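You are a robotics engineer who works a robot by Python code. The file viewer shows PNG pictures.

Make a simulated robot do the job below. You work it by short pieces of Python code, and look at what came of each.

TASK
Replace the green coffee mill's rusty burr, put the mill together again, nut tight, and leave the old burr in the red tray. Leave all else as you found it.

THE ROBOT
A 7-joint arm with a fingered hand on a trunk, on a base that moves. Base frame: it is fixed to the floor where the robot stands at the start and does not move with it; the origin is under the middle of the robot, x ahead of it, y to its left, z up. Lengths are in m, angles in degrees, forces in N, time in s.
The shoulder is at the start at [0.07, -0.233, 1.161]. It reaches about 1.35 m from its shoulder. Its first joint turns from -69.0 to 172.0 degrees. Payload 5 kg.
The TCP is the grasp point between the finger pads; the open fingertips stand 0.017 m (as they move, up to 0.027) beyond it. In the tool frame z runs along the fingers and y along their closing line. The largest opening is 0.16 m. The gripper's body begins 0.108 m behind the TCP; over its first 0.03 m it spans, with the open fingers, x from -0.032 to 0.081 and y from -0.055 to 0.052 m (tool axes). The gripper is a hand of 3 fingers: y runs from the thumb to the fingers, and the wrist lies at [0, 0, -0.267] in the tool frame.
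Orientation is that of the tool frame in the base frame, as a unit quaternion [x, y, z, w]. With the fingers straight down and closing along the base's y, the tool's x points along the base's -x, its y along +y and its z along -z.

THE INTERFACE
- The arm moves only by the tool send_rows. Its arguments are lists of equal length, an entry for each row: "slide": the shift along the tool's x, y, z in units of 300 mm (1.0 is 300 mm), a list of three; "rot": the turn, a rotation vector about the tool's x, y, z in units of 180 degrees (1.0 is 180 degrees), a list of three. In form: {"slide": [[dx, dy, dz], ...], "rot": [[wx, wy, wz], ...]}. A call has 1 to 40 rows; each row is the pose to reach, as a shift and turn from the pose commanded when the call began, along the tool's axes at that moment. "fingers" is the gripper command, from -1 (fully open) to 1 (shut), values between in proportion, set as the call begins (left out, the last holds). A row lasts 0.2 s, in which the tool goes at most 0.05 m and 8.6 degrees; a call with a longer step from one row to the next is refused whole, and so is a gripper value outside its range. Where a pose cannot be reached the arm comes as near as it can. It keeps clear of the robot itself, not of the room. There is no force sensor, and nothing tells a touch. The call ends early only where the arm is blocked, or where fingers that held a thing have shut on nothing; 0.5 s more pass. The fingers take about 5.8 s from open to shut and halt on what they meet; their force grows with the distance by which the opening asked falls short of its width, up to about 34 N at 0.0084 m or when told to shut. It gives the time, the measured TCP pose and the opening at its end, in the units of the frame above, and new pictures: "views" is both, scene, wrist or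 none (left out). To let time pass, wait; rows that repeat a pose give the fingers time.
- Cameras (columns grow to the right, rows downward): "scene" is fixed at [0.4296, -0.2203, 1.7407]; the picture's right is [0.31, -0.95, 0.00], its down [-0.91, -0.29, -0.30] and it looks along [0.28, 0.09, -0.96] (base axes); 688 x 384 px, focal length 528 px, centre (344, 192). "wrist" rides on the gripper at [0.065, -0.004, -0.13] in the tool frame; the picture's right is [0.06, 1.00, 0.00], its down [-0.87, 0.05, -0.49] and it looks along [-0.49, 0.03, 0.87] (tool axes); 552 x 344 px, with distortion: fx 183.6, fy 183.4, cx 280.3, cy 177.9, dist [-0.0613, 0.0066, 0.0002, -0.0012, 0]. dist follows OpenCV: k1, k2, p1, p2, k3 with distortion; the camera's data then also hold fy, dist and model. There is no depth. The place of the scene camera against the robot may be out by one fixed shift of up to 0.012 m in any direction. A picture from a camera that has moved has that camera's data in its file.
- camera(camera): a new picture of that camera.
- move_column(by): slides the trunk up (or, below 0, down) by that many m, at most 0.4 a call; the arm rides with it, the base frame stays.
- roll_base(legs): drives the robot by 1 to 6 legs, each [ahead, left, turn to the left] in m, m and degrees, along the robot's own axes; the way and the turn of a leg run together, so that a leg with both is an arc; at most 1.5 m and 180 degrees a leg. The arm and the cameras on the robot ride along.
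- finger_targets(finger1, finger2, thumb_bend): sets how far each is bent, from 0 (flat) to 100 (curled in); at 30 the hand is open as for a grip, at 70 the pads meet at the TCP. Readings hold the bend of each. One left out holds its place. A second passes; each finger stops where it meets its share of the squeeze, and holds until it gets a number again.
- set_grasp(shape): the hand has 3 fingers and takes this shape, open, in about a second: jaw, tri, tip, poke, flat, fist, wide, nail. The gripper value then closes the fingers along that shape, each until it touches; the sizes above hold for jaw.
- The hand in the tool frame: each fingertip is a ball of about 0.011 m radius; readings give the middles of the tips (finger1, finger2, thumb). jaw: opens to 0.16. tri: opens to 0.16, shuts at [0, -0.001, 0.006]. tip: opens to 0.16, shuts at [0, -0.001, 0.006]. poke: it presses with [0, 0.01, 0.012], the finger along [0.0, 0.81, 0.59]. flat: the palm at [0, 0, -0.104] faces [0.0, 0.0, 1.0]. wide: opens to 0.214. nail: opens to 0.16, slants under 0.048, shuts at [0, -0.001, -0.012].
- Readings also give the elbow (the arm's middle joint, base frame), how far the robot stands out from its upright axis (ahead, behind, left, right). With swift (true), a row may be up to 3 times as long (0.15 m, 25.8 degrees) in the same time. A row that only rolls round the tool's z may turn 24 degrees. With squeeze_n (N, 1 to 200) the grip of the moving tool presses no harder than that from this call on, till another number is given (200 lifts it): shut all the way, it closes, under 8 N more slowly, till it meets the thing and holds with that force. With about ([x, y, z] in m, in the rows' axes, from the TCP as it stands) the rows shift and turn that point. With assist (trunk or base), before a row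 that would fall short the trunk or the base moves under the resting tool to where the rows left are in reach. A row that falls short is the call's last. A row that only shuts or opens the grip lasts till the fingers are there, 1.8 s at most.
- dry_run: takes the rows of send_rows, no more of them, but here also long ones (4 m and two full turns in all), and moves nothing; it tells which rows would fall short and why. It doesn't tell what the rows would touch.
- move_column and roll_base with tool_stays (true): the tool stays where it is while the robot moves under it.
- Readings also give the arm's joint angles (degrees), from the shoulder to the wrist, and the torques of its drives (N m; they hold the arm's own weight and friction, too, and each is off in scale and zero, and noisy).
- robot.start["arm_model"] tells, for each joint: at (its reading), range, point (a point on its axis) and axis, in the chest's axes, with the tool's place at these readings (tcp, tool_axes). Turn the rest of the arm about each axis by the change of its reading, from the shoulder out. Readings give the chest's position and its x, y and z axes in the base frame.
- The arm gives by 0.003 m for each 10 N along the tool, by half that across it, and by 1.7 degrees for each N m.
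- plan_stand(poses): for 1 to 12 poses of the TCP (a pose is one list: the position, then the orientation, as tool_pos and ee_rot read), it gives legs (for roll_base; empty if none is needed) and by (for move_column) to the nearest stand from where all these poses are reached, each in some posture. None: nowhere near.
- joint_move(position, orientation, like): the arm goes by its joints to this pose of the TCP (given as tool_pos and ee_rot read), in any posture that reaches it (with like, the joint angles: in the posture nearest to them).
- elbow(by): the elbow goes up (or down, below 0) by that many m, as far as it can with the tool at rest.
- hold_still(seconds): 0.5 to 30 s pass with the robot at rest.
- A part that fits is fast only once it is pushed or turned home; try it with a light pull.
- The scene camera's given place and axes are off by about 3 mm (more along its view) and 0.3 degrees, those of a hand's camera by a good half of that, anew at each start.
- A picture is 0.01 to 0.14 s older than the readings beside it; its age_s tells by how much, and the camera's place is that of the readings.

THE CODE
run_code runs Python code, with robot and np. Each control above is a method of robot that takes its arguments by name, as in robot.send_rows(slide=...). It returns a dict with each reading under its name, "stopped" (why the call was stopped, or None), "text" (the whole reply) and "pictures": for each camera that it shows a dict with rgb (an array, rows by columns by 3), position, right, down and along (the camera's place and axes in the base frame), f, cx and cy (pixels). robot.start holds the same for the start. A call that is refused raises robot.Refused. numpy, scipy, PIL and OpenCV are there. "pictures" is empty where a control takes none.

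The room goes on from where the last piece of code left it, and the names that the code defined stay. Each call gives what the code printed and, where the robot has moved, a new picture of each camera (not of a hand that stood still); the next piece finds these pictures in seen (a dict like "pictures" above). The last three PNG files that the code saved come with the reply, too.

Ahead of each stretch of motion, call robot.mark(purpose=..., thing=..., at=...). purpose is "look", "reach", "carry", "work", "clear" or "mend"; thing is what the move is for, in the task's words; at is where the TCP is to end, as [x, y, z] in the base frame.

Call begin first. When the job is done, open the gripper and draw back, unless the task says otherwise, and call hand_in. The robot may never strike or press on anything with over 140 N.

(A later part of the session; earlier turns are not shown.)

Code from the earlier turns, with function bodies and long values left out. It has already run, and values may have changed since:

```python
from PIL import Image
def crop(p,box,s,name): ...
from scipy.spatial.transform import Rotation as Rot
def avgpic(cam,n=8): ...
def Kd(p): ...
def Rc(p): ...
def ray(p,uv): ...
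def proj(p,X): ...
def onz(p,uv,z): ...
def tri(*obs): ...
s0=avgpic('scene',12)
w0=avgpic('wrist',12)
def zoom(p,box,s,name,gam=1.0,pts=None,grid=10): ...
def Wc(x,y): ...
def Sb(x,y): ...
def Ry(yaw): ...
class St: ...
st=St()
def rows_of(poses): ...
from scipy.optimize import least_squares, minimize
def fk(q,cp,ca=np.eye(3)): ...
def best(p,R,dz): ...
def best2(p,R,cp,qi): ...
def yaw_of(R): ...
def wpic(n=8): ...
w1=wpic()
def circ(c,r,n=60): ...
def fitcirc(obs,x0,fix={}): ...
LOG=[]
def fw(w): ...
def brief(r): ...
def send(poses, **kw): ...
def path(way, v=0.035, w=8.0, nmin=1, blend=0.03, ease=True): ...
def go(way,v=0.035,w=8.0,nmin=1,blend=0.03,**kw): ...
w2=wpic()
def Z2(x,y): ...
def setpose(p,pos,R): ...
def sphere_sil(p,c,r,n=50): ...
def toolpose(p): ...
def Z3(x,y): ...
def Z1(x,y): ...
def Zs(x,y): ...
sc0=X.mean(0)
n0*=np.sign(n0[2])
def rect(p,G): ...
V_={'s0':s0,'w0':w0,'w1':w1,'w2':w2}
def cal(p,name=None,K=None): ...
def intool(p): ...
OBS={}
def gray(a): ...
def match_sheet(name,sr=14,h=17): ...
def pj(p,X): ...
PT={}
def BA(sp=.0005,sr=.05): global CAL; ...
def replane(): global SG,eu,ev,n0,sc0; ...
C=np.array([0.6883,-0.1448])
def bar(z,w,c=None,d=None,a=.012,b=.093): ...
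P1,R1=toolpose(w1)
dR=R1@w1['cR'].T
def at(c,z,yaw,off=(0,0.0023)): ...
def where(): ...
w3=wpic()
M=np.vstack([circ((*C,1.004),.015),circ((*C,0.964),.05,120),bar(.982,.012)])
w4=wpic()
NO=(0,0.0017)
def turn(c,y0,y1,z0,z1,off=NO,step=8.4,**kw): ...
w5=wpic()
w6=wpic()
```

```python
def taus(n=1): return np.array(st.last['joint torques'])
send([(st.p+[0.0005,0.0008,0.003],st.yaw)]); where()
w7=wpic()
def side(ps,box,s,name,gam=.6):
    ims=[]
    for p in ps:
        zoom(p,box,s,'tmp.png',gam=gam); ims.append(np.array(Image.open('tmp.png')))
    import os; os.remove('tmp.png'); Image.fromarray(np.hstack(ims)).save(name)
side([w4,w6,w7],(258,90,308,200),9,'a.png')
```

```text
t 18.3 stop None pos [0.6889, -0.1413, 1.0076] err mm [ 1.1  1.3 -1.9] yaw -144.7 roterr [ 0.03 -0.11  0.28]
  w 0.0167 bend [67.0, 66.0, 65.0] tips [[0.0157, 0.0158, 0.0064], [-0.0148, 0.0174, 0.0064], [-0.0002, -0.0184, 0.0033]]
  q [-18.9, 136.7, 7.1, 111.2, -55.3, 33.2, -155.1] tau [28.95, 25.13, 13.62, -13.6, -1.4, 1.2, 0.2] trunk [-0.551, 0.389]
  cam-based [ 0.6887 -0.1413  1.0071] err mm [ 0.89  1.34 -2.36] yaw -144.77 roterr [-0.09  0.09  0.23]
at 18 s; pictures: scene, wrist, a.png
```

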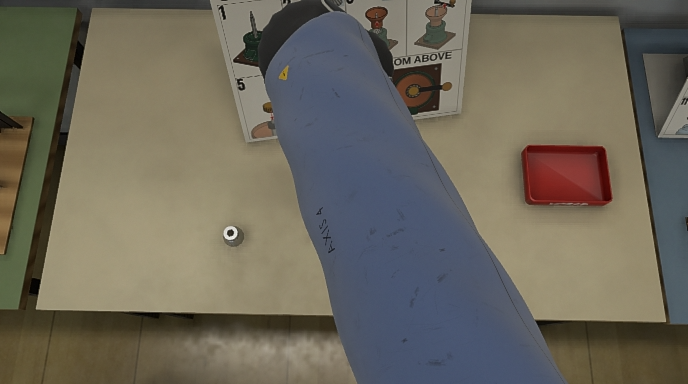

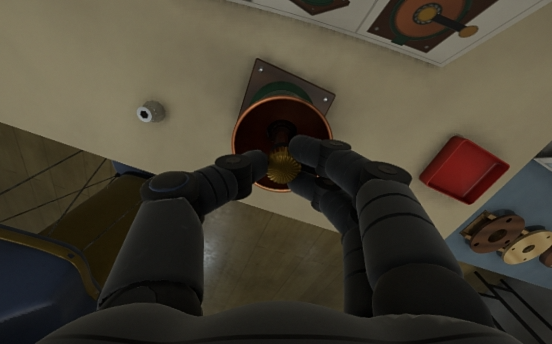

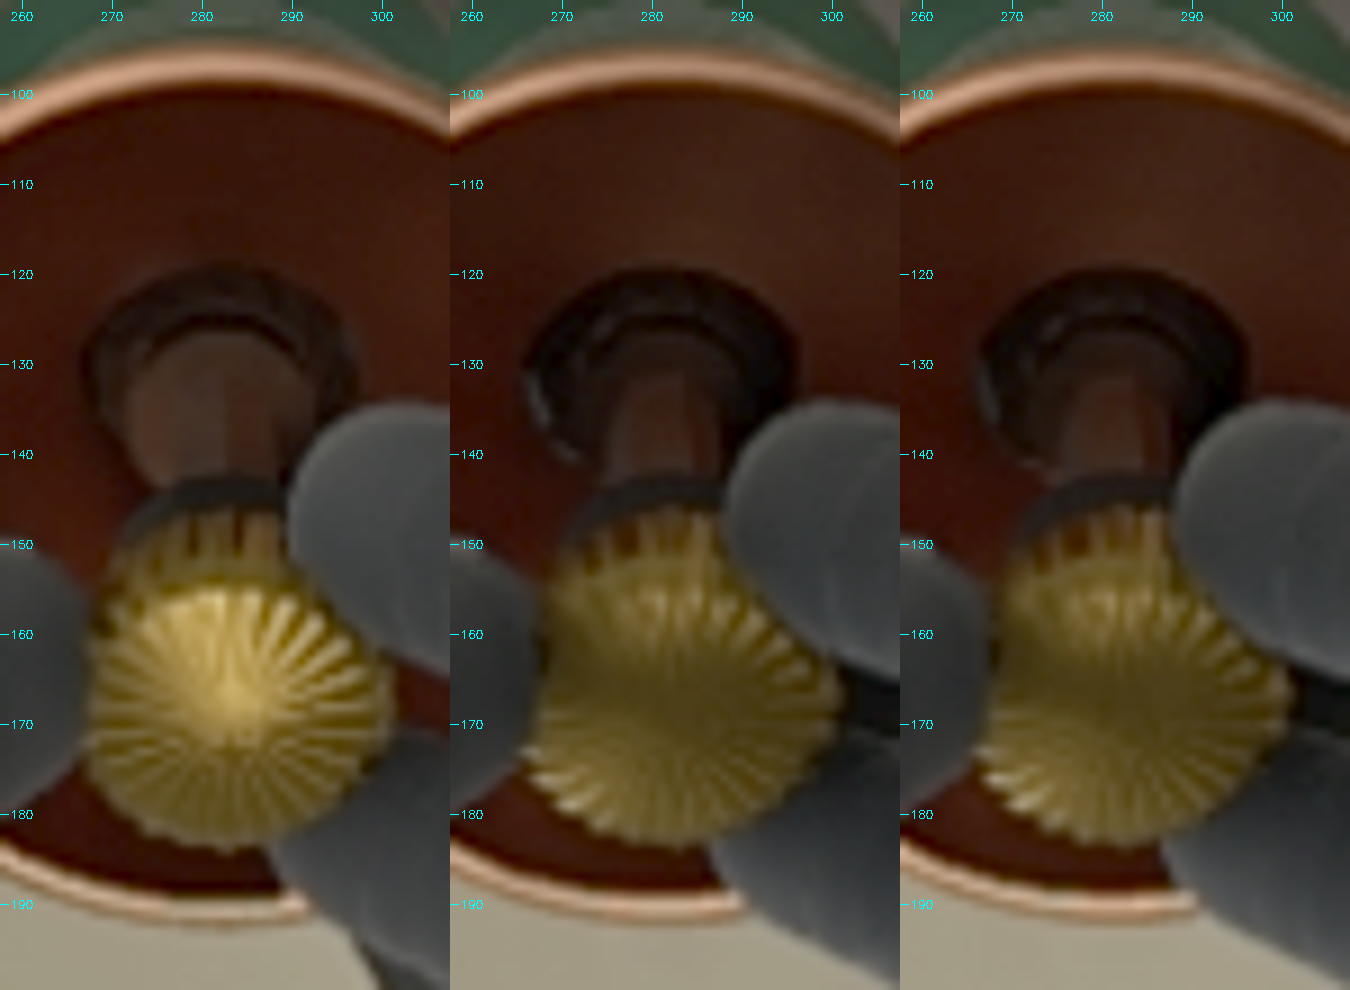

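```python
def plane_grid(c,z,half,res):
    a=np.arange(-half,half+1e-9,res); X,Y=np.meshgrid(a,-a)   # picture right=+x, up=+y
    return np.stack([c[0]+X,c[1]+Y,np.full_like(X,z)],-1)
def blob(name,key,X,kind):
    p=cal(V_[name],name); G=plane_grid(X,X[2],.007 if kind=='screw' else .0105,.00025); I,uv=rect(p,G)
    if uv.min()<1 or uv[...,0].max()>550: return None
    for it in range(3):
        rr=np.hypot(*(G[...,:2]-X[:2]).transpose(2,0,1))
        if kind=='screw':
            g=I[...,2]-.55*I[...,0]; bg=np.median(g[rr>.0058]); g=g-bg
            if g.max()<12: return None
            wv=np.clip((g-2)/7,0,1)*(rr<.0065)
        else:
            g=I.mean(2); lo=g.min();hi=np.percentile(g[rr<.0105],75)
            if hi-lo<30: return None
            wv=np.clip((hi-g)/(hi-lo)*3-1,0,1)*(rr<.0098)
        X=(G*wv[...,None]).sum((0,1))/wv.sum(); G=plane_grid(X,X[2],.007 if kind=='screw' else .0105,.00025); I,uv=rect(p,G)
    OBS[(name,key)]=(proj(p,X)[0],.3 if kind=='screw' else .2); return X
V_.update(w3=w3,w4=w4,w5=w5,w6=w6,w7=w7)
e1=np.array([np.cos(np.radians(16.5)),np.sin(np.radians(16.5))]);e2=np.array([-e1[1],e1[0]])
SC={'scFL':(-1,1),'scFR':(-1,-1),'scBL':(1,1),'scBR':(1,-1)}
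vis={'w2':['scFL','scBL'],'w3':['scFL','scBL'],'w4':['scFL','scBL'],'w5':['scFL','scFR'],'w6':['scBL','scBR'],'w7':['scBL','scBR'],'w1':['scFL','scFR'],'s0':['scFL','scFR']}
for n,ks in vis.items():
    for k in ks:
        a,b=SC[k]; print(n,k,blob(n,k,np.r_[C+.057*(a*e1+b*e2),.809],'screw'))
    print(n,'burr',blob(n,'burr',PT['burr'],'hole'))
    if n!='s0': print(match_sheet(n,8))
PT.pop('scFR')
BA(.0008,.1)
print(np.mean([PT[k] for k in SC],0))
```

```text
w2 scFL [ 0.6158 -0.107   0.809 ]
w2 scBL [ 0.7273 -0.0734  0.809 ]
w2 burr None
12
w3 scFL [ 0.616  -0.1067  0.809 ]
w3 scBL [ 0.7275 -0.0737  0.809 ]
w3 burr None
14
w4 scFL [ 0.6151 -0.1063  0.809 ]
w4 scBL [ 0.7262 -0.0735  0.809 ]
w4 burr None
14
w5 scFL [ 0.6172 -0.1061  0.809 ]
w5 scFR [ 0.6508 -0.2161  0.809 ]
w5 burr [0.5566 0.0388 0.8311]
13
w6 scBL [ 0.7274 -0.0725  0.809 ]
w6 scBR [ 0.7595 -0.1823  0.809 ]
w6 burr [0.5574 0.039  0.8311]
3
w7 scBL [ 0.7275 -0.0725  0.809 ]
w7 scBR [ 0.7594 -0.1824  0.809 ]
w7 burr [0.5576 0.0391 0.8311]
3
w1 scFL [ 0.6177 -0.1057  0.809 ]
w1 scFR [ 0.6503 -0.2158  0.809 ]
w1 burr [0.5573 0.038  0.8311]
23
s0 scFL [ 0.6171 -0.1061  0.809 ]
s0 scFR [ 0.65   -0.2154  0.809 ]
s0 burr [0.5572 0.0379 0.8311]
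rms 0.3370240641135393 mount [-1.2547  0.2482  1.4364] [-0.1098 -0.1798 -0.0944] [-0.6449 -0.2426] scene [-8.0192  5.4848 -0.8668] [ 0.0092 -0.0431 -0.1718]
  w0 [ 0.1  -0.03  0.33] [0.033 0.013 0.033]
  w1 [0.18 0.45 0.49] [ 0.016 -0.048  0.014]
  w2 [ 0.13  0.1  -0.07] [-0.019 -0.029  0.039]
  w3 [-0.23  0.47 -0.78] [0.004 0.039 0.018]
  w4 [0.96 0.03 0.74] [ 0.074 -0.045 -0.005]
  w5 [-0.17 -0.16 -1.38] [-0.012  0.006 -0.194]
  w6 [-0.32 -0.49  0.01] [-0.009  0.023 -0.034]
  w7 [-0.29 -0.41  0.04] [-0.013  0.024  0.046]
{'burr': array([0.5576, 0.0384, 0.8315]), 'knob': array([ 0.7136, -0.2286,  1.0131]), 'nut': array([ 0.6886, -0.1444,  1.0037]), 'scBL': array([ 0.7274, -0.0731,  0.8084]), 'scFL': array([ 0.6171, -0.1061,  0.8119]), 'tFR': array([ 0.6447, -0.7289,  0.7985]), 'scBR': array([ 0.7603, -0.1869,  0.7934]), 'scFR': array([ 0.6499, -0.2152,  0.8111])}
[ 0.6887 -0.1453  0.8062]
at 18 s; pictures: none, as the robot has not moved
```

```python
C=np.array([0.6886,-0.1444]); NO=(-0.0004,0.0023)
def regrip(y1,z,w=0.042,**kw):
    p=at(C,z,y1,NO)[0]; y0=st.yaw
    send([(np.r_[st.p[:2],z],y0)]*2,fingers=fw(w))
    n=int(np.ceil(abs(y1-y0)/23.))
    send([(p,y0)]+[(p,y0+(y1-y0)*k/n) for k in range(1,n+1)])
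    pic=wpic()
    send([(p,y1)]*2,fingers=1,**kw); return pic
w8=regrip(-105,1.0045); w9=wpic()
turn(C,-105,220,1.0045,1.0085,off=NO); where()
w10=wpic()
side([w3,w8,w9,w10],(258,90,308,200),7,'a.png')
```

```text
t 19.2 stop None pos [0.6887, -0.1414, 1.0078] err mm [0.9 1.2 3.3] yaw -145.0 roterr [ 0.03 -0.11  0.02]
  w 0.0311 bend [63.0, 63.0, 62.0] tips [[0.0149, 0.0259, 0.0065], [-0.0146, 0.025, 0.0061], [-0.0006, -0.0276, 0.004]]
  q [-19.1, 136.6, 7.1, 111.2, -55.2, 33.1, -155.0] tau [23.8, 22.18, 11.33, -12.75, -0.37, 0.26, 0.14] trunk [-0.551, 0.389]
t 23.0 stop None pos [0.6867, -0.1416, 1.0065] err mm [0.2 1.8 2. ] yaw -105.2 roterr [-0.03  0.41 -0.21]
  w 0.0435 bend [59.0, 60.0, 59.0] tips [[0.0147, 0.0317, 0.0067], [-0.015, 0.0307, 0.0058], [-0.0003, -0.033, 0.0033]]
  q [-27.6, 122.1, 29.7, 109.0, -78.6, 25.7, 159.3] tau [24.86, 24.35, 15.09, -8.78, -0.35, 0.17, 0.1] trunk [-0.551, 0.389]
t 25.3 stop None pos [0.6863, -0.1419, 1.006] err mm [-0.2  1.5  1.5] yaw -104.7 roterr [0.04 0.32 0.3 ]
  w 0.017 bend [66.0, 66.0, 66.0] tips [[0.0151, 0.019, 0.0055], [-0.014, 0.0189, 0.0058], [-0.0004, -0.019, 0.0037]]
  q [-27.6, 122.1, 29.6, 109.0, -78.5, 25.6, 159.1] tau [25.12, 25.36, 16.07, -9.8, 0.02, 0.05, 0.15] trunk [-0.551, 0.389]
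t 33.5 stop None pos [0.688, -0.1416, 1.0073] err mm [ 0.6  0.8 -1.2] yaw -140.0 roterr [ 0.14  0.29 -0.01]
  w 0.0173 bend [66.0, 67.0, 66.0] tips [[0.0142, 0.0184, 0.006], [-0.015, 0.0184, 0.0058], [-0.0005, -0.0183, 0.005]]
  q [-19.3, 135.5, 8.6, 110.9, -57.4, 33.2, -160.6] tau [29.38, 24.85, 14.2, -16.63, -0.55, -0.49, 0.15] trunk [-0.551, 0.389]
  cam-based [ 0.6868 -0.141   1.007 ] err mm [-0.58  1.39 -1.47] yaw -140.07 roterr [ 0.09  0.47 -0.07]
at 34 s; pictures: scene, wrist, a.png
```

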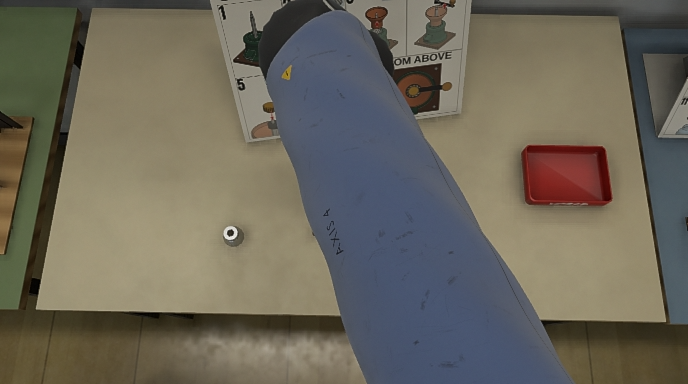

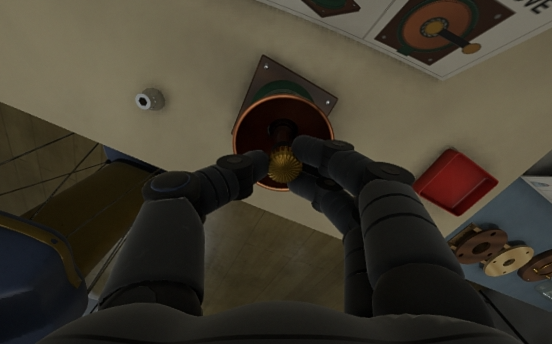

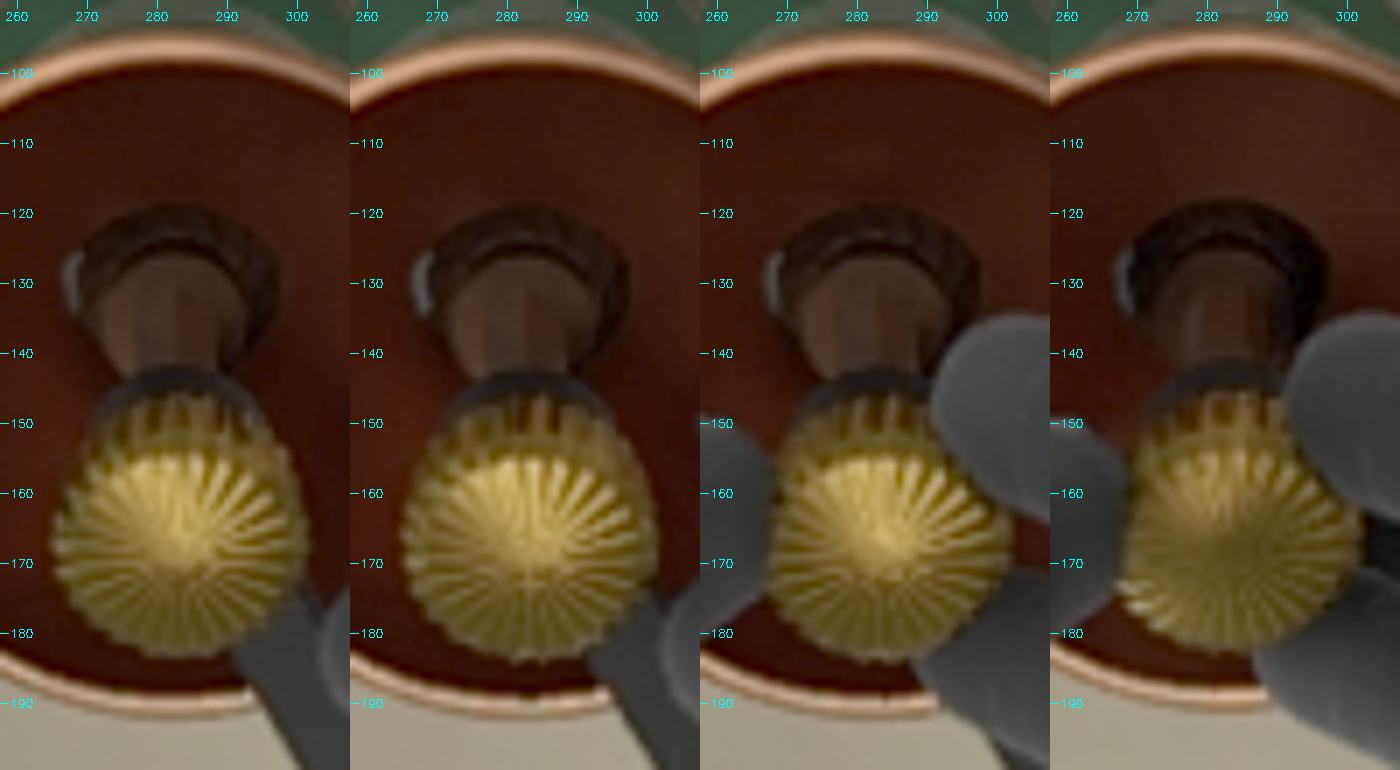

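```python
from scipy.ndimage import map_coordinates, gaussian_filter1d
def edges(p,c,z,r,angs,dr=.003,f=lambda I:I.mean(-1),sign=0):
    out=[];F=f(p['rgbf']);rs=np.arange(r-dr,r+dr,.00005)
    for a in np.radians(angs):
        X=np.c_[c[0]+rs*np.cos(a),c[1]+rs*np.sin(a),np.full(len(rs),z)];uv=pj(p,X)
        g=gaussian_filter1d(map_coordinates(F,[uv[:,1],uv[:,0]],order=1),10,order=1,mode='nearest');g=np.abs(g) if sign==0 else g*sign
        out.append(uv[g.argmax()])
    return np.array(out)
for n,w in dict(w3=w3,w4=w4,w5=w5,w6=w6,w7=w7,w8=w8,w9=w9,w10=w10).items():
    q=intool(w)
    yel=lambda I:I[...,1]
    far=edges(q,(0,.0025),.003,.0145,np.linspace(180,215,30),f=yel,sign=-1)
    near=edges(q,(0,.0025),.013,.0135,np.linspace(-25,15,30),f=yel,sign=-1,dr=.002)
    hub=edges(q,(0,.0025),.028,.0105,np.linspace(-25,15,30),f=lambda I:I[...,0],sign=1,dr=.002)
    rim=edges(q,(0,.0025),.042,.047,np.linspace(180,200,20),f=yel,sign=1)
    rim2_=edges(q,(0,.0025),.042,.047,np.linspace(-10,10,20),f=yel,sign=1)
    print(n,[round(e[:,1].mean(),2) for e in (far,near,hub,rim,rim2_)], round(far[:,1].mean()-hub[:,1].mean(),2),round(far[:,1].mean()-rim[:,1].mean(),2))
```

```text
w3 [np.float64(181.29), np.float64(146.44), np.float64(142.03), np.float64(187.92), np.float64(98.09)] 39.26 -6.63
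w4 [np.float64(181.94), np.float64(146.79), np.float64(142.4), np.float64(188.38), np.float64(98.46)] 39.54 -6.44
w5 [np.float64(182.5), np.float64(147.32), np.float64(142.71), np.float64(188.87), np.float64(98.84)] 39.79 -6.37
w6 [np.float64(181.75), np.float64(146.68), np.float64(142.24), np.float64(188.14), np.float64(98.55)] 39.51 -6.38
w7 [np.float64(181.57), np.float64(146.48), np.float64(142.19), np.float64(187.9), np.float64(98.62)] 39.38 -6.32
w8 [np.float64(181.78), np.float64(146.85), np.float64(142.44), np.float64(188.01), np.float64(98.4)] 39.35 -6.23
w9 [np.float64(181.63), np.float64(146.77), np.float64(142.26), np.float64(187.93), np.float64(98.09)] 39.37 -6.3
w10 [np.float64(180.72), np.float64(146.12), np.float64(141.83), np.float64(186.73), np.float64(97.24)] 38.89 -6.0
at 34 s; pictures: none, as the robot has not moved
```

```python
def roll(dy,dz=0.,step=16.,off=None,**kw):
    # turn about the held part's axis by dy (CCW from above positive), after a first row that shifts by dz
    off=np.array([*(off or NO),0.]); n=int(np.ceil(abs(dy)/step))
    a=np.r_[[0] if dz else [],np.arange(1,n+1)/n*dy]
    r=robot.send_rows(slide=[[0,0,-dz/.3]]*len(a),rot=[[0,0,-x/180] for x in a],about=off.tolist(),**kw)
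    c=st.p+st.R@off+[0,0,dz]; st.yaw+=dy; st.R=Ry(st.yaw); st.p=c-st.R@off; st.last=r; LOG.append((st.p,st.yaw,r)); brief(r)
    if r['stopped']: print('STOPPED',r['text'])
    return r
def nutm(w):
    q=intool(w); yel=lambda I:I[...,1]
    far=edges(q,(0,.0025),.003,.0145,np.linspace(180,215,30),f=yel,sign=-1)
    rim=edges(q,(0,.0025),.044,.047,np.linspace(180,200,20),f=yel,sign=1)
    print('nut far %.2f vs rim %.2f'%(far[:,1].mean(),far[:,1].mean()-rim[:,1].mean()))
w11=regrip(-105,1.005); nutm(w11)
try: roll(325,0.003)
except robot.Refused as e:
    print(e); turn(C,-105,220,1.005,1.0085,off=NO)
where(); w12=wpic(); nutm(w12)
side([w3,w11,w10,w12],(258,90,308,200),7,'a.png')
```

```text
t 34.4 stop None pos [0.6884, -0.1415, 1.0071] err mm [1.  0.9 2.1] yaw -140.2 roterr [ 0.14  0.29 -0.23]
  w 0.0289 bend [63.0, 63.0, 63.0] tips [[0.0156, 0.0254, 0.0057], [-0.0146, 0.0239, 0.0057], [0.0005, -0.0263, 0.005]]
  q [-19.5, 135.5, 8.6, 110.7, -57.3, 33.2, -160.4] tau [24.12, 23.31, 11.73, -12.08, -0.23, 0.24, 0.02] trunk [-0.551, 0.389]
t 38.3 stop None pos [0.6857, -0.1426, 1.0067] err mm [-0.8  0.8  1.7] yaw -105.0 roterr [0.13 0.39 0.05]
  w 0.0413 bend [59.0, 60.0, 60.0] tips [[0.0146, 0.0324, 0.0064], [-0.0149, 0.0308, 0.0067], [-0.0004, -0.0317, 0.0052]]
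  q [-26.9, 122.8, 28.3, 109.1, -77.4, 26.2, 159.3] tau [24.8, 24.85, 14.72, -8.54, -0.41, 0.15, 0.13] trunk [-0.551, 0.389]
t 40.2 stop None pos [0.6855, -0.1429, 1.0065] err mm [-1.   0.5  1.5] yaw -105.1 roterr [ 0.11  0.23 -0.11]
  w 0.0181 bend [66.0, 66.0, 66.0] tips [[0.0153, 0.0193, 0.0058], [-0.0151, 0.0187, 0.0067], [0.0001, -0.0186, 0.0045]]
  q [-26.8, 122.6, 28.2, 109.2, -77.4, 26.1, 159.5] tau [25.77, 24.64, 15.5, -8.44, -0.74, 0.48, 0.14] trunk [-0.551, 0.389]
nut far 182.36 vs rim -5.67
t 45.0 stop None pos [0.6891, -0.1404, 1.0083] err mm [1.7 2.  0.3] yaw -139.8 roterr [ 0.08 -0.22  0.24]
  w 0.0175 bend [68.0, 66.0, 66.0] tips [[0.0155, 0.0163, 0.0058], [-0.0151, 0.0187, 0.0067], [0.0001, -0.0186, 0.0045]]
  q [-18.8, 137.1, 6.8, 111.3, -54.8, 33.4, -160.0] tau [26.76, 23.81, 12.35, -12.24, -1.71, 1.59, 0.08] trunk [-0.551, 0.389]
  cam-based [ 0.687  -0.1412  1.0088] err mm [-0.4   1.13  0.81] yaw -139.74 roterr [-0.08 -0.06  0.26]
nut far 182.23 vs rim -5.47
at 45 s; pictures: scene, wrist, a.png
```

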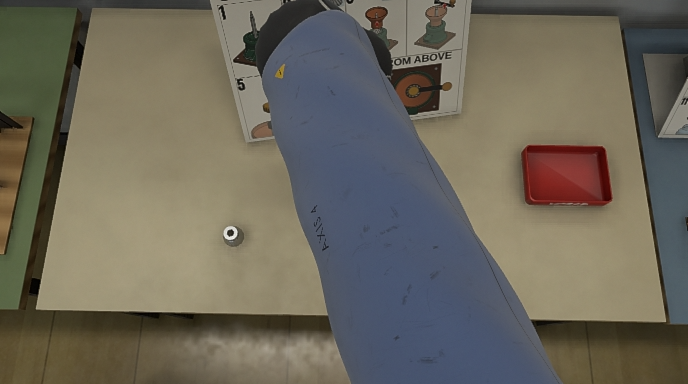

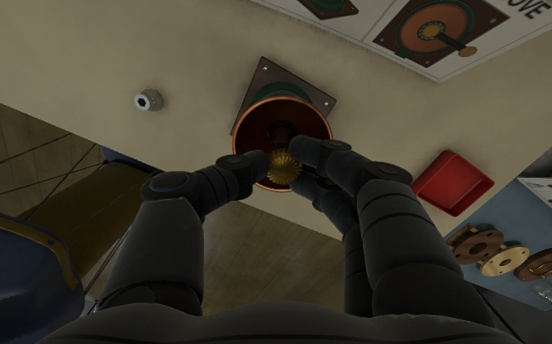

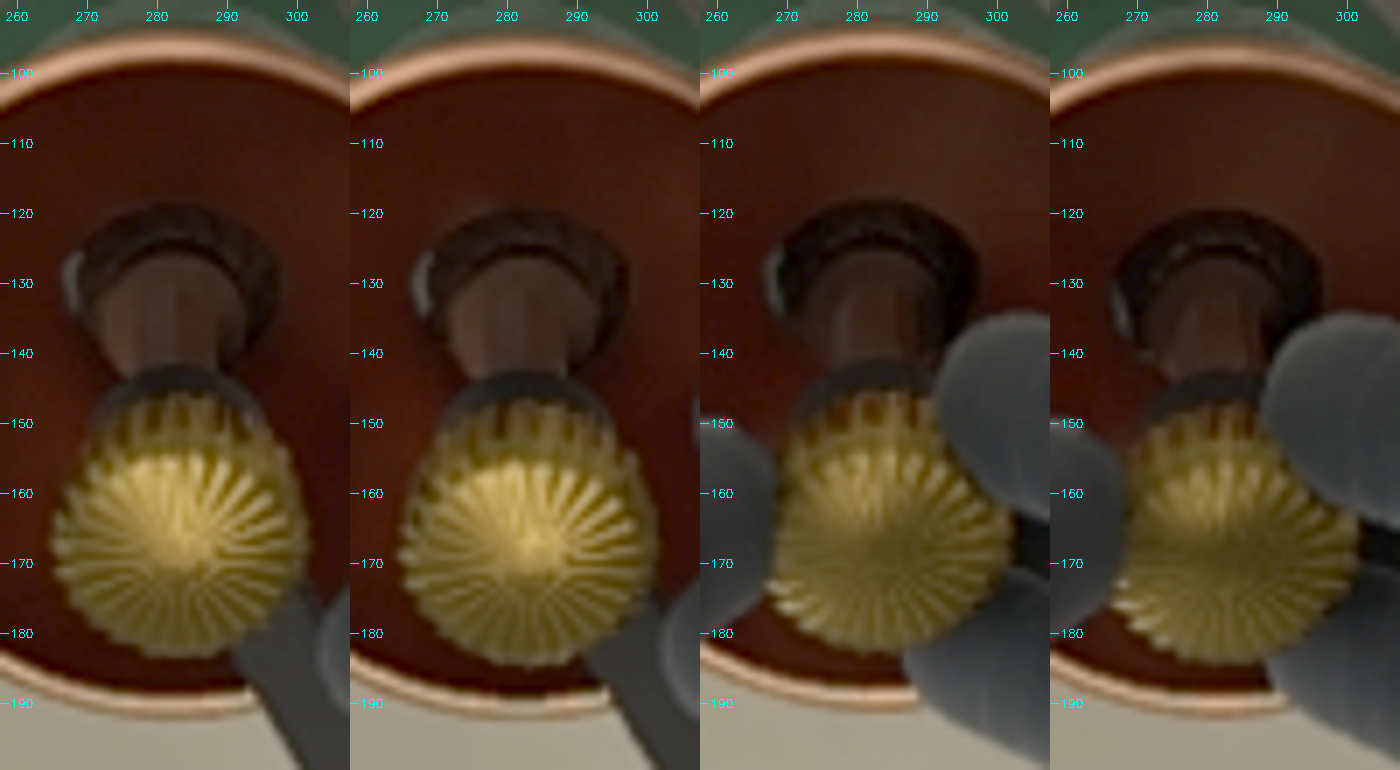

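```python
def jac(r):
    q=np.array(r['joint angles']);cp=np.array(r['chest position']);ca=r['chest axes']
    P0=fk(q,cp,ca)[0];return np.array([(fk(q+np.eye(7)[i]*.01,cp,ca)[0]-P0)/np.radians(.01) for i in range(7)])
SIG=np.array([.7,.8,.5,.6,.08,.08,1])
def force(r,base):
    J=jac(r);d=np.array(r['joint torques'])-base
    F=np.linalg.lstsq(J/SIG[:,None],d/SIG,rcond=None)[0]; print('  force on thing',F.round(1)); return F
b220=np.array([24.0,22.8,11.5,-12.4,-0.3,0.25,.1])
for l in LOG:
    if l[1]>200: print(l[2]['time_s'],end=''); force(l[2],b220)
F=force(st.last,b220)
send([(st.p+[-F[0]*.00015,-F[1]*.00015,0.0025],st.yaw)]); where(); force(st.last,b220)
w13=wpic(); nutm(w13)
```

```text
17.8  force on thing [-5. -3.  4.]
18.3  force on thing [-4.8 -1.2 10.6]
19.2  force on thing [-0.1 -0.2 -0.2]
33.5  force on thing [ 2.  -2.   9.4]
34.4  force on thing [0.1 0.2 0.2]
45.0  force on thing [-6.5 -1.4  7.5]
  force on thing [-6.5 -1.4  7.5]
t 45.4 stop None pos [0.6894, -0.1404, 1.0086] err mm [ 1.   1.8 -1.9] yaw -139.8 roterr [0.11 0.04 0.24]
  w 0.0175 bend [68.0, 66.0, 66.0] tips [[0.0155, 0.0163, 0.0058], [-0.0151, 0.0187, 0.0067], [0.0001, -0.0186, 0.0045]]
  q [-18.8, 137.1, 6.8, 111.1, -54.9, 33.5, -160.0] tau [29.13, 25.33, 13.2, -17.22, -1.1, -0.24, 0.08] trunk [-0.551, 0.389]
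  cam-based [ 0.6876 -0.1412  1.0086] err mm [-0.77  1.01 -1.91] yaw -139.74 roterr [-0.    0.11  0.26]
  force on thing [ 0.4 -3.1 10.2]
nut far 182.22 vs rim -5.46
at 45 s; pictures: scene, wrist
```

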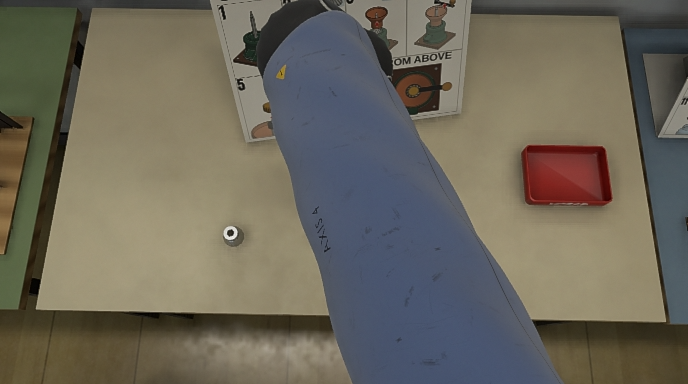

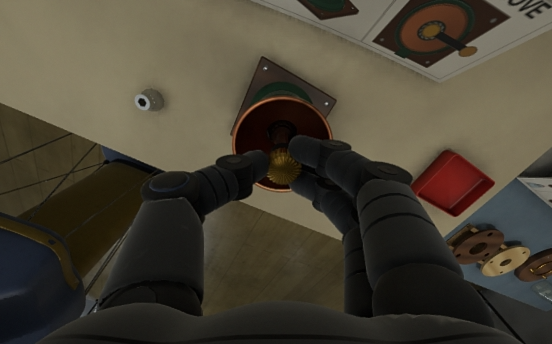

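```python
NO=(-0.0002,0.002)
w14=regrip(-105,1.006); nutm(w14)
roll(325,0.0035); where(); force(st.last,b220); w15=wpic(); nutm(w15)
side([w11,w14,w13,w15],(258,90,308,200),7,'a.png')
```

```text
t 46.3 stop None pos [0.6869, -0.1414, 1.0093] err mm [-1.5  0.8  3.3] yaw -140.0 roterr [ 0.    0.   -0.01]
  w 0.0319 bend [63.0, 62.0, 62.0] tips [[0.0156, 0.0234, 0.0048], [-0.0157, 0.0266, 0.0054], [0.0002, -0.0251, 0.0043]]
  q [-18.9, 137.0, 6.8, 111.1, -54.9, 33.5, -159.9] tau [23.75, 22.53, 11.73, -13.02, -0.35, 0.21, 0.12] trunk [-0.551, 0.389]
t 50.2 stop None pos [0.6865, -0.1431, 1.0076] err mm [-0.2  0.6  1.6] yaw -105.3 roterr [ 0.04  0.32 -0.27]
  w 0.0414 bend [59.0, 59.0, 60.0] tips [[0.0149, 0.0324, 0.0056], [-0.015, 0.0327, 0.0065], [0.0003, -0.033, 0.0055]]
  q [-27.7, 121.9, 30.0, 109.0, -78.8, 25.6, 159.4] tau [24.52, 24.67, 14.85, -8.76, -0.23, 0.07, 0.06] trunk [-0.551, 0.389]
t 51.8 stop None pos [0.6869, -0.1433, 1.0064] err mm [0.2 0.4 0.4] yaw -105.0 roterr [-0.05  0.25  0.05]
  w 0.0164 bend [66.0, 66.0, 66.0] tips [[0.0155, 0.0181, 0.0062], [-0.0147, 0.0186, 0.0055], [-0.0003, -0.0185, 0.0042]]
  q [-27.7, 121.9, 29.9, 109.1, -78.7, 25.5, 159.3] tau [26.23, 25.44, 16.03, -9.81, -0.6, -0.1, 0.15] trunk [-0.551, 0.389]
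nut far 181.75 vs rim -5.41
t 56.9 stop None pos [0.6881, -0.1412, 1.0093] err mm [ 0.6  1.5 -0.2] yaw -139.7 roterr [ 0.25 -0.03  0.35]
  w 0.0147 bend [67.0, 66.0, 66.0] tips [[0.0146, 0.0175, 0.0048], [-0.0145, 0.0182, 0.0068], [-0.0001, -0.019, 0.0054]]
  q [-19.1, 135.3, 8.7, 111.0, -57.3, 32.8, -160.9] tau [27.14, 24.06, 12.68, -14.16, -1.29, 0.18, 0.14] trunk [-0.551, 0.389]
  cam-based [ 0.6873 -0.141   1.0087] err mm [-0.14  1.76 -0.77] yaw -139.80 roterr [0.15 0.05 0.2 ]
  force on thing [-1.4 -2.7  6.8]
nut far 181.96 vs rim -5.23
at 57 s; pictures: scene, wrist, a.png
```

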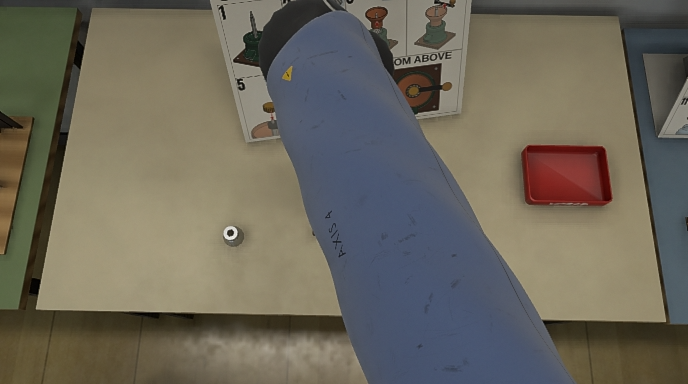

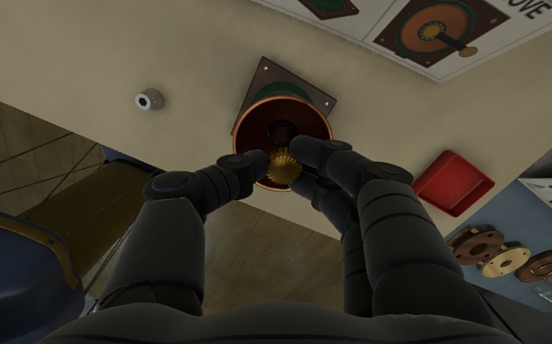

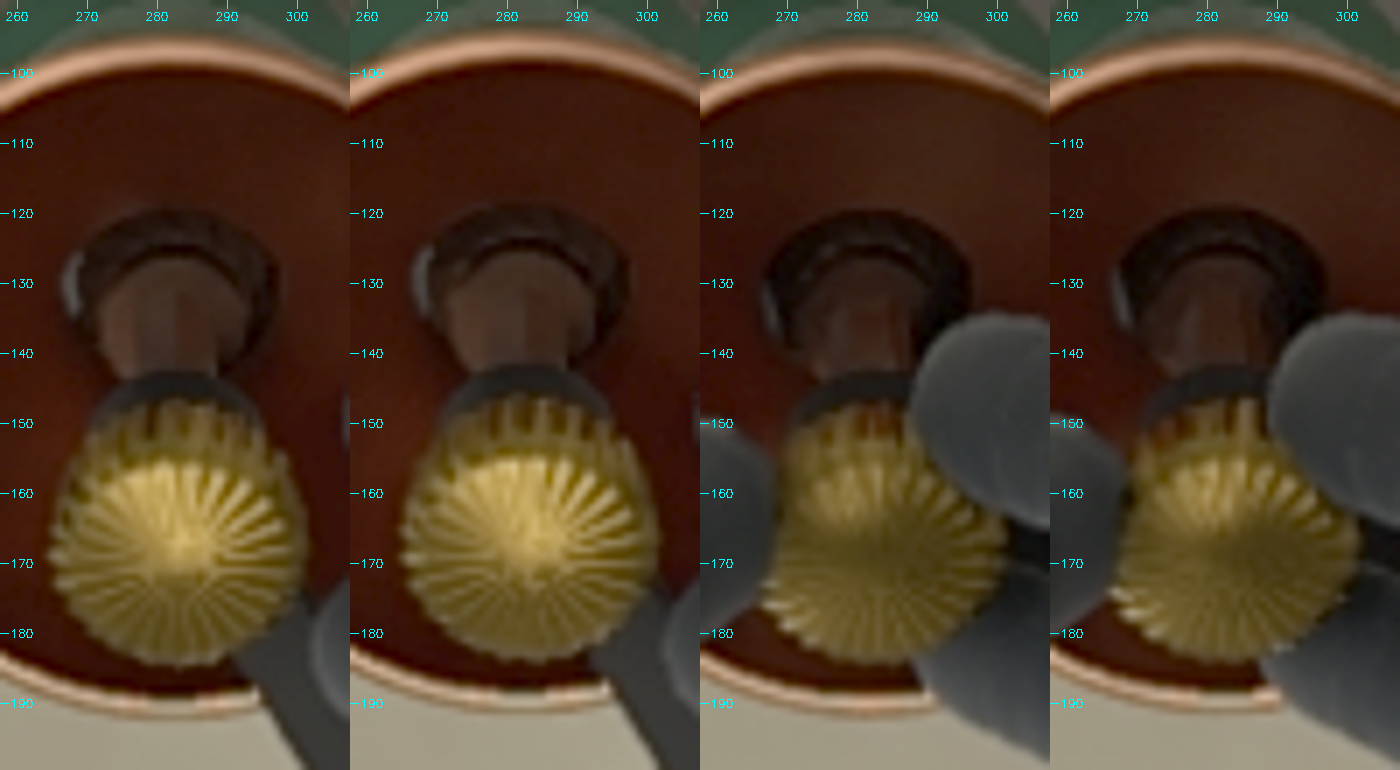

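```python
C=np.array([0.6886,-0.1441])
w16=regrip(-105,1.007); nutm(w16)
roll(325,0.0035); where(); force(st.last,b220); w17=wpic(); nutm(w17)
side([w14,w16,w15,w17],(258,90,308,200),7,'a.png')
```

```text
t 57.7 stop None pos [0.6892, -0.1408, 1.0105] err mm [1.7 1.9 3.5] yaw -139.8 roterr [ 0.19 -0.18  0.24]
  w 0.0252 bend [64.0, 64.0, 64.0] tips [[0.0149, 0.0215, 0.0063], [-0.0142, 0.0228, 0.0073], [-0.0001, -0.0244, 0.0055]]
  q [-19.1, 135.3, 8.7, 111.0, -57.4, 32.8, -160.7] tau [23.7, 22.55, 11.46, -11.86, -0.48, 0.39, 0.1] trunk [-0.551, 0.389]
t 61.7 stop None pos [0.6872, -0.1434, 1.0092] err mm [ 0.5 -0.   2.2] yaw -105.1 roterr [-0.28  0.36 -0.11]
  w 0.043 bend [60.0, 60.0, 59.0] tips [[0.0148, 0.0326, 0.0058], [-0.0143, 0.0318, 0.006], [-0.0003, -0.0336, 0.0046]]
  q [-26.6, 123.2, 27.9, 109.0, -77.4, 26.3, 159.6] tau [24.33, 23.85, 14.65, -8.72, -0.37, 0.13, 0.12] trunk [-0.551, 0.389]
t 63.7 stop None pos [0.6865, -0.144, 1.0086] err mm [-0.2 -0.6  1.6] yaw -105.0 roterr [-0.3   0.2   0.05]
  w 0.0175 bend [67.0, 66.0, 66.0] tips [[0.0149, 0.0179, 0.0064], [-0.0154, 0.0186, 0.0057], [-0.0002, -0.0185, 0.0041]]
  q [-26.6, 123.2, 27.9, 109.1, -77.4, 26.2, 159.5] tau [25.57, 24.56, 14.93, -9.77, -0.46, -0.15, 0.1] trunk [-0.551, 0.389]
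nut far 181.62 vs rim -4.86
t 68.6 stop None pos [0.6879, -0.1414, 1.0125] err mm [0.4 1.  2. ] yaw -139.8 roterr [ 0.04 -0.11  0.24]
  w 0.0181 bend [67.0, 66.0, 66.0] tips [[0.0155, 0.0168, 0.0044], [-0.0154, 0.0186, 0.0057], [-0.0002, -0.018, 0.0041]]
  q [-18.6, 137.0, 6.8, 111.1, -55.1, 33.7, -160.2] tau [24.05, 23.07, 10.3, -11.65, -0.93, 0.44, 0.19] trunk [-0.551, 0.389]
  cam-based [ 0.6874 -0.1415  1.0131] err mm [-0.11  0.91  2.6 ] yaw -139.73 roterr [0.02 0.01 0.27]
  force on thing [-1.6 -1.4  0.1]
nut far 182.02 vs rim -3.17
at 69 s; pictures: scene, wrist, a.png
```

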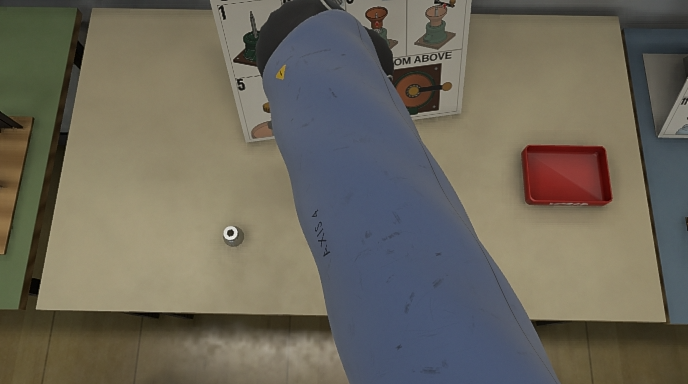

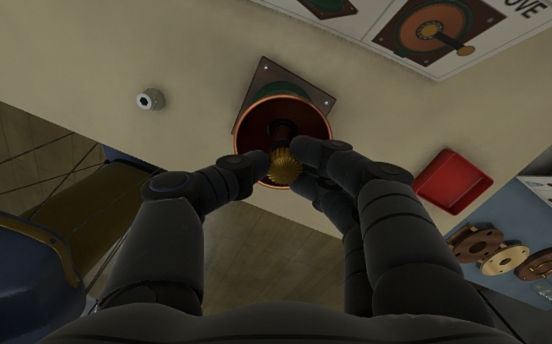

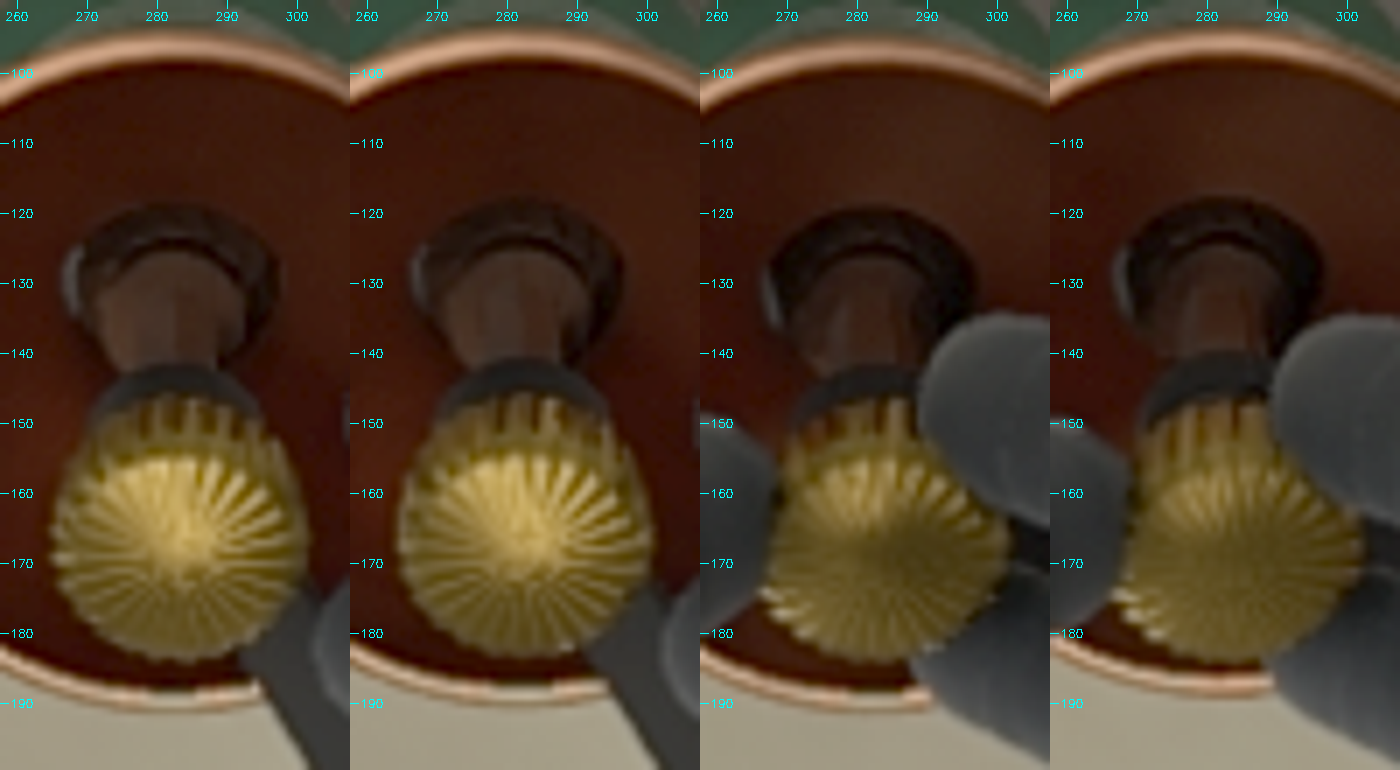

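```python
def line_edges(p,A,B,n=60,hw=.012):
    d=(B-A)/np.linalg.norm(B-A);nn=np.array([-d[1],d[0],0]);F=p['rgbf'][...,0];out=[];ts=np.arange(-hw,hw,.0001)
    for s in np.linspace(.03,.97,n):
        X=A+(B-A)*s+ts[:,None]*nn;c=(X-p['position'])@Rc(p)
        if c[:,2].min()<.05 or (np.hypot(c[:,0],c[:,1])/c[:,2]).max()>2: continue
        uv=pj(p,X)
        if uv.min()<2 or uv[:,0].max()>F.shape[1]-3 or uv[:,1].max()>F.shape[0]-3: continue
        pr=map_coordinates(F,[uv[:,1],uv[:,0]],order=1)
        if pr[-20:].mean()-pr[:20].mean()<15 or pr[-20:].mean()<70: continue
        g=gaussian_filter1d(pr,15,order=1,mode='nearest'); out.append(uv[g.argmax()])
    return np.array(out)
cs=cal(s0);A=onz(cs,(37,309),.798);B=onz(cs,(665,321),.798);D=onz(cs,(619,16),.798)
for nm,(a,b) in dict(front=(A,B),right=(B,D)).items():
    E={n:line_edges(cal(V_[n],n),a,b) for n in V_}
    d=(b-a)/np.linalg.norm(b-a);nn=np.array([-d[1],d[0],0])
    RY=[ray(cal(V_[n],n),uv) for n in E for uv in E[n]];O=np.array([r[0] for r in RY]);Dr=np.array([r[1] for r in RY])
    def res(x):
        X=O+Dr*((x[2]-O[:,2])/Dr[:,2])[:,None]; return ((X-a)@nn-x[0]-x[1]*((X-a)@d))*1000
    r=least_squares(res,[0,0,.798],loss='cauchy',f_scale=.5,x_scale=.001); print(nm,r.x,np.median(np.abs(r.fun)),{n:len(E[n]) for n in E})
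for uv in ((246.3,141.3),(460,113)):
    o,rr=ray(cs,uv);print(o+rr*((sc0-o)@n0)/(rr@n0))
Bc=PT['burr'][:2]
for z in (.795,):
    Mb=np.vstack([circ((*Bc,.8315),.0125),circ((*Bc,z),.019),circ((*Bc,.818),.0125)])
    zoom(w5,(380,0,430,42),18,'a.png',gam=.7,grid=5,pts=proj(cal(w5,'w5'),Mb))
    zoom(w0,(495,110,545,150),18,'b.png',gam=.7,grid=5,pts=proj(cal(w0,'w0'),Mb))
    zoom(w6,(128,92,172,130),20,'c.png',gam=.7,grid=5,pts=proj(cal(w6,'w6'),Mb))
```

```text
front [-0.0002 -0.0003  0.7994] 0.30438024394039354 {'s0': 57, 'w0': 44, 'w1': 60, 'w2': 38, 'w3': 41, 'w4': 42, 'w5': 20, 'w6': 32, 'w7': 32}
right [-0.0007  0.0059  0.7994] 0.4154109014115709 {'s0': 56, 'w0': 60, 'w1': 40, 'w2': 30, 'w3': 28, 'w4': 27, 'w5': 33, 'w6': 31, 'w7': 31}
[0.7364 0.0799 0.808 ]
[ 0.9196 -0.2941  0.8044]
at 69 s; pictures: a.png, b.png, c.png
```

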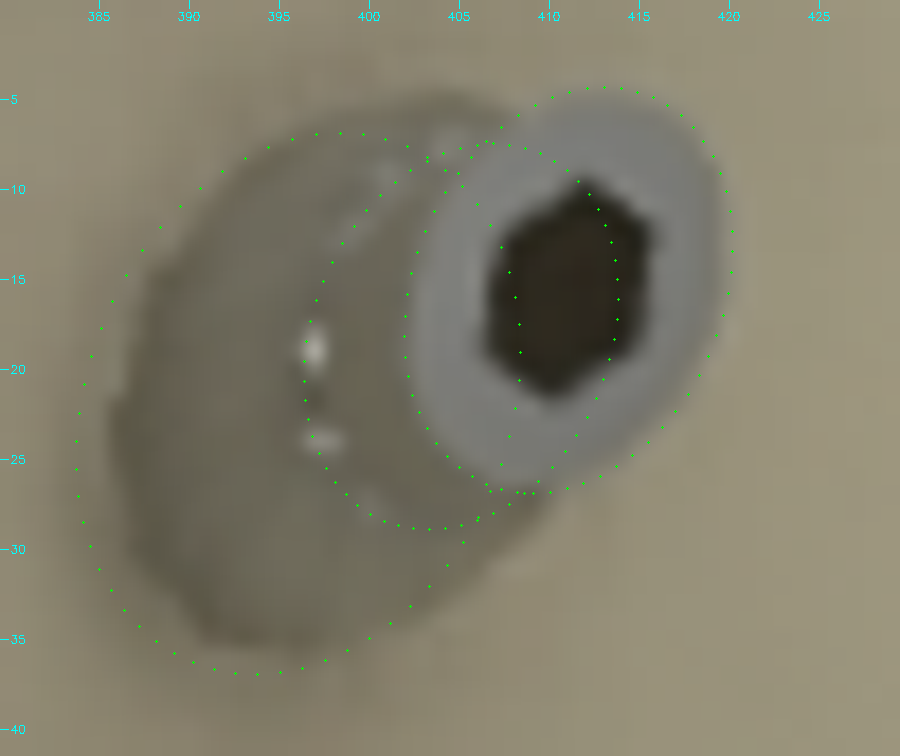

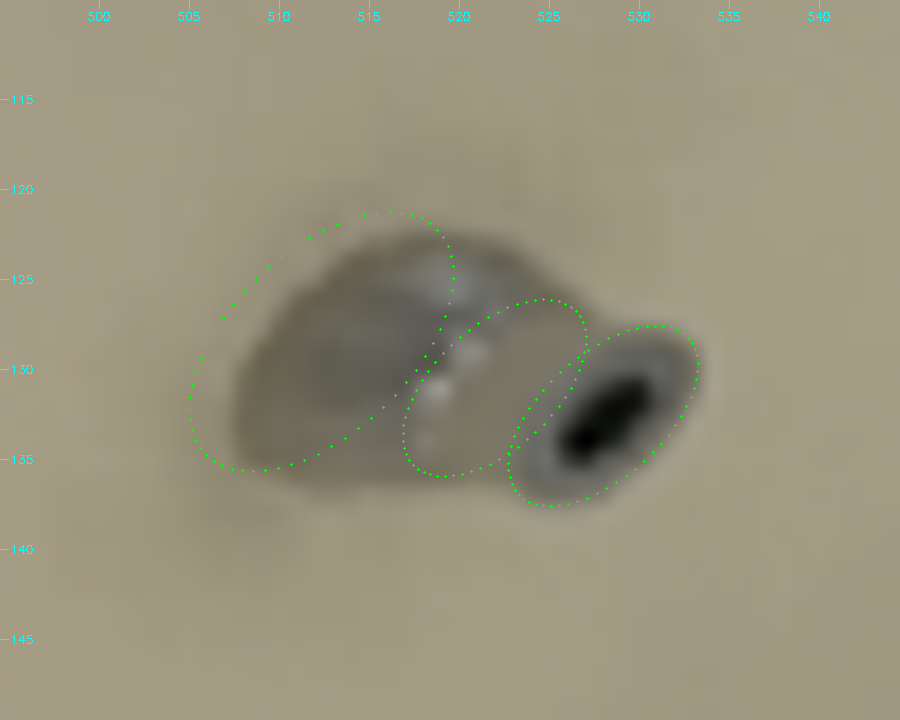

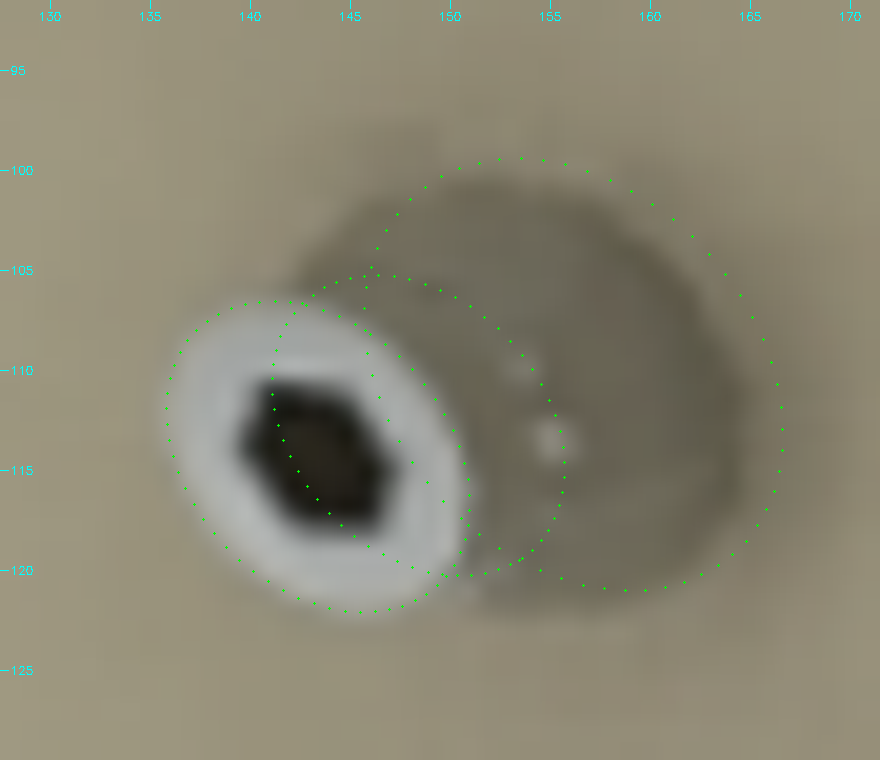

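```python
ZT=0.7995
def T(a,b): return C+a*e1+b*e2
PN=T(-.11,-.27); print(PN)
robot.mark(purpose='carry',thing='nut (set aside on the table)',at=[*PN,0.816])
p0=st.p.copy()
def seq(*parts):
    # chain path pieces: each part is (way, kwargs)
    sv=(st.p,st.yaw);out=[]
    for way,kw in parts:
        out+=path(way,**kw); st.p,st.yaw=out[-1]
    st.p,st.yaw=sv; return out
ps=seq(([(p0+[0,0.0003,0.018],220)],dict(v=.006,ease=False)),
       ([(p0+[0,0,0.06],220),at(T(-.09,-.2),1.05,150,NO),at(PN,0.93,105,NO),at(PN,0.83,90,NO)],dict(v=.04,w=8.3,blend=.06)),
       ([at(PN,0.8145,90,NO)],dict(v=.007)))
print(len(ps)); send(ps,dry=True)
send(ps); where(); w18=wpic()
zoom(w18,(200,100,360,220),8,'a.png',gam=.6)
```

```text
[ 0.6598 -0.4342]
27
every row is in reach
fingertips at the last pose, as now bent (base frame): [[0.645, -0.449, 0.812], [0.643, -0.419, 0.811], [0.68, -0.434, 0.812]]
t 74.3 stop None pos [0.6624, -0.4343, 0.8173] err mm [0.6 0.1 2.8] yaw 89.8 roterr [-0.08 -0.08 -0.16]
  w 0.0174 bend [67.0, 66.0, 66.0] tips [[0.0141, 0.0183, 0.0061], [-0.0149, 0.0188, 0.0048], [-0.0004, -0.0186, 0.0049]]
  q [-8.4, 109.8, -12.9, 97.4, -66.0, 16.2, -62.8] tau [15.61, 36.32, 14.76, -5.55, -0.14, 0.18, 0.05] trunk [-0.551, 0.389]
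  cam-based [ 0.6608 -0.4351  0.8173] err mm [-1.03 -0.72  2.77] yaw 89.87 roterr [-0.02  0.03 -0.13]
at 74 s; pictures: scene, wrist, a.png
```

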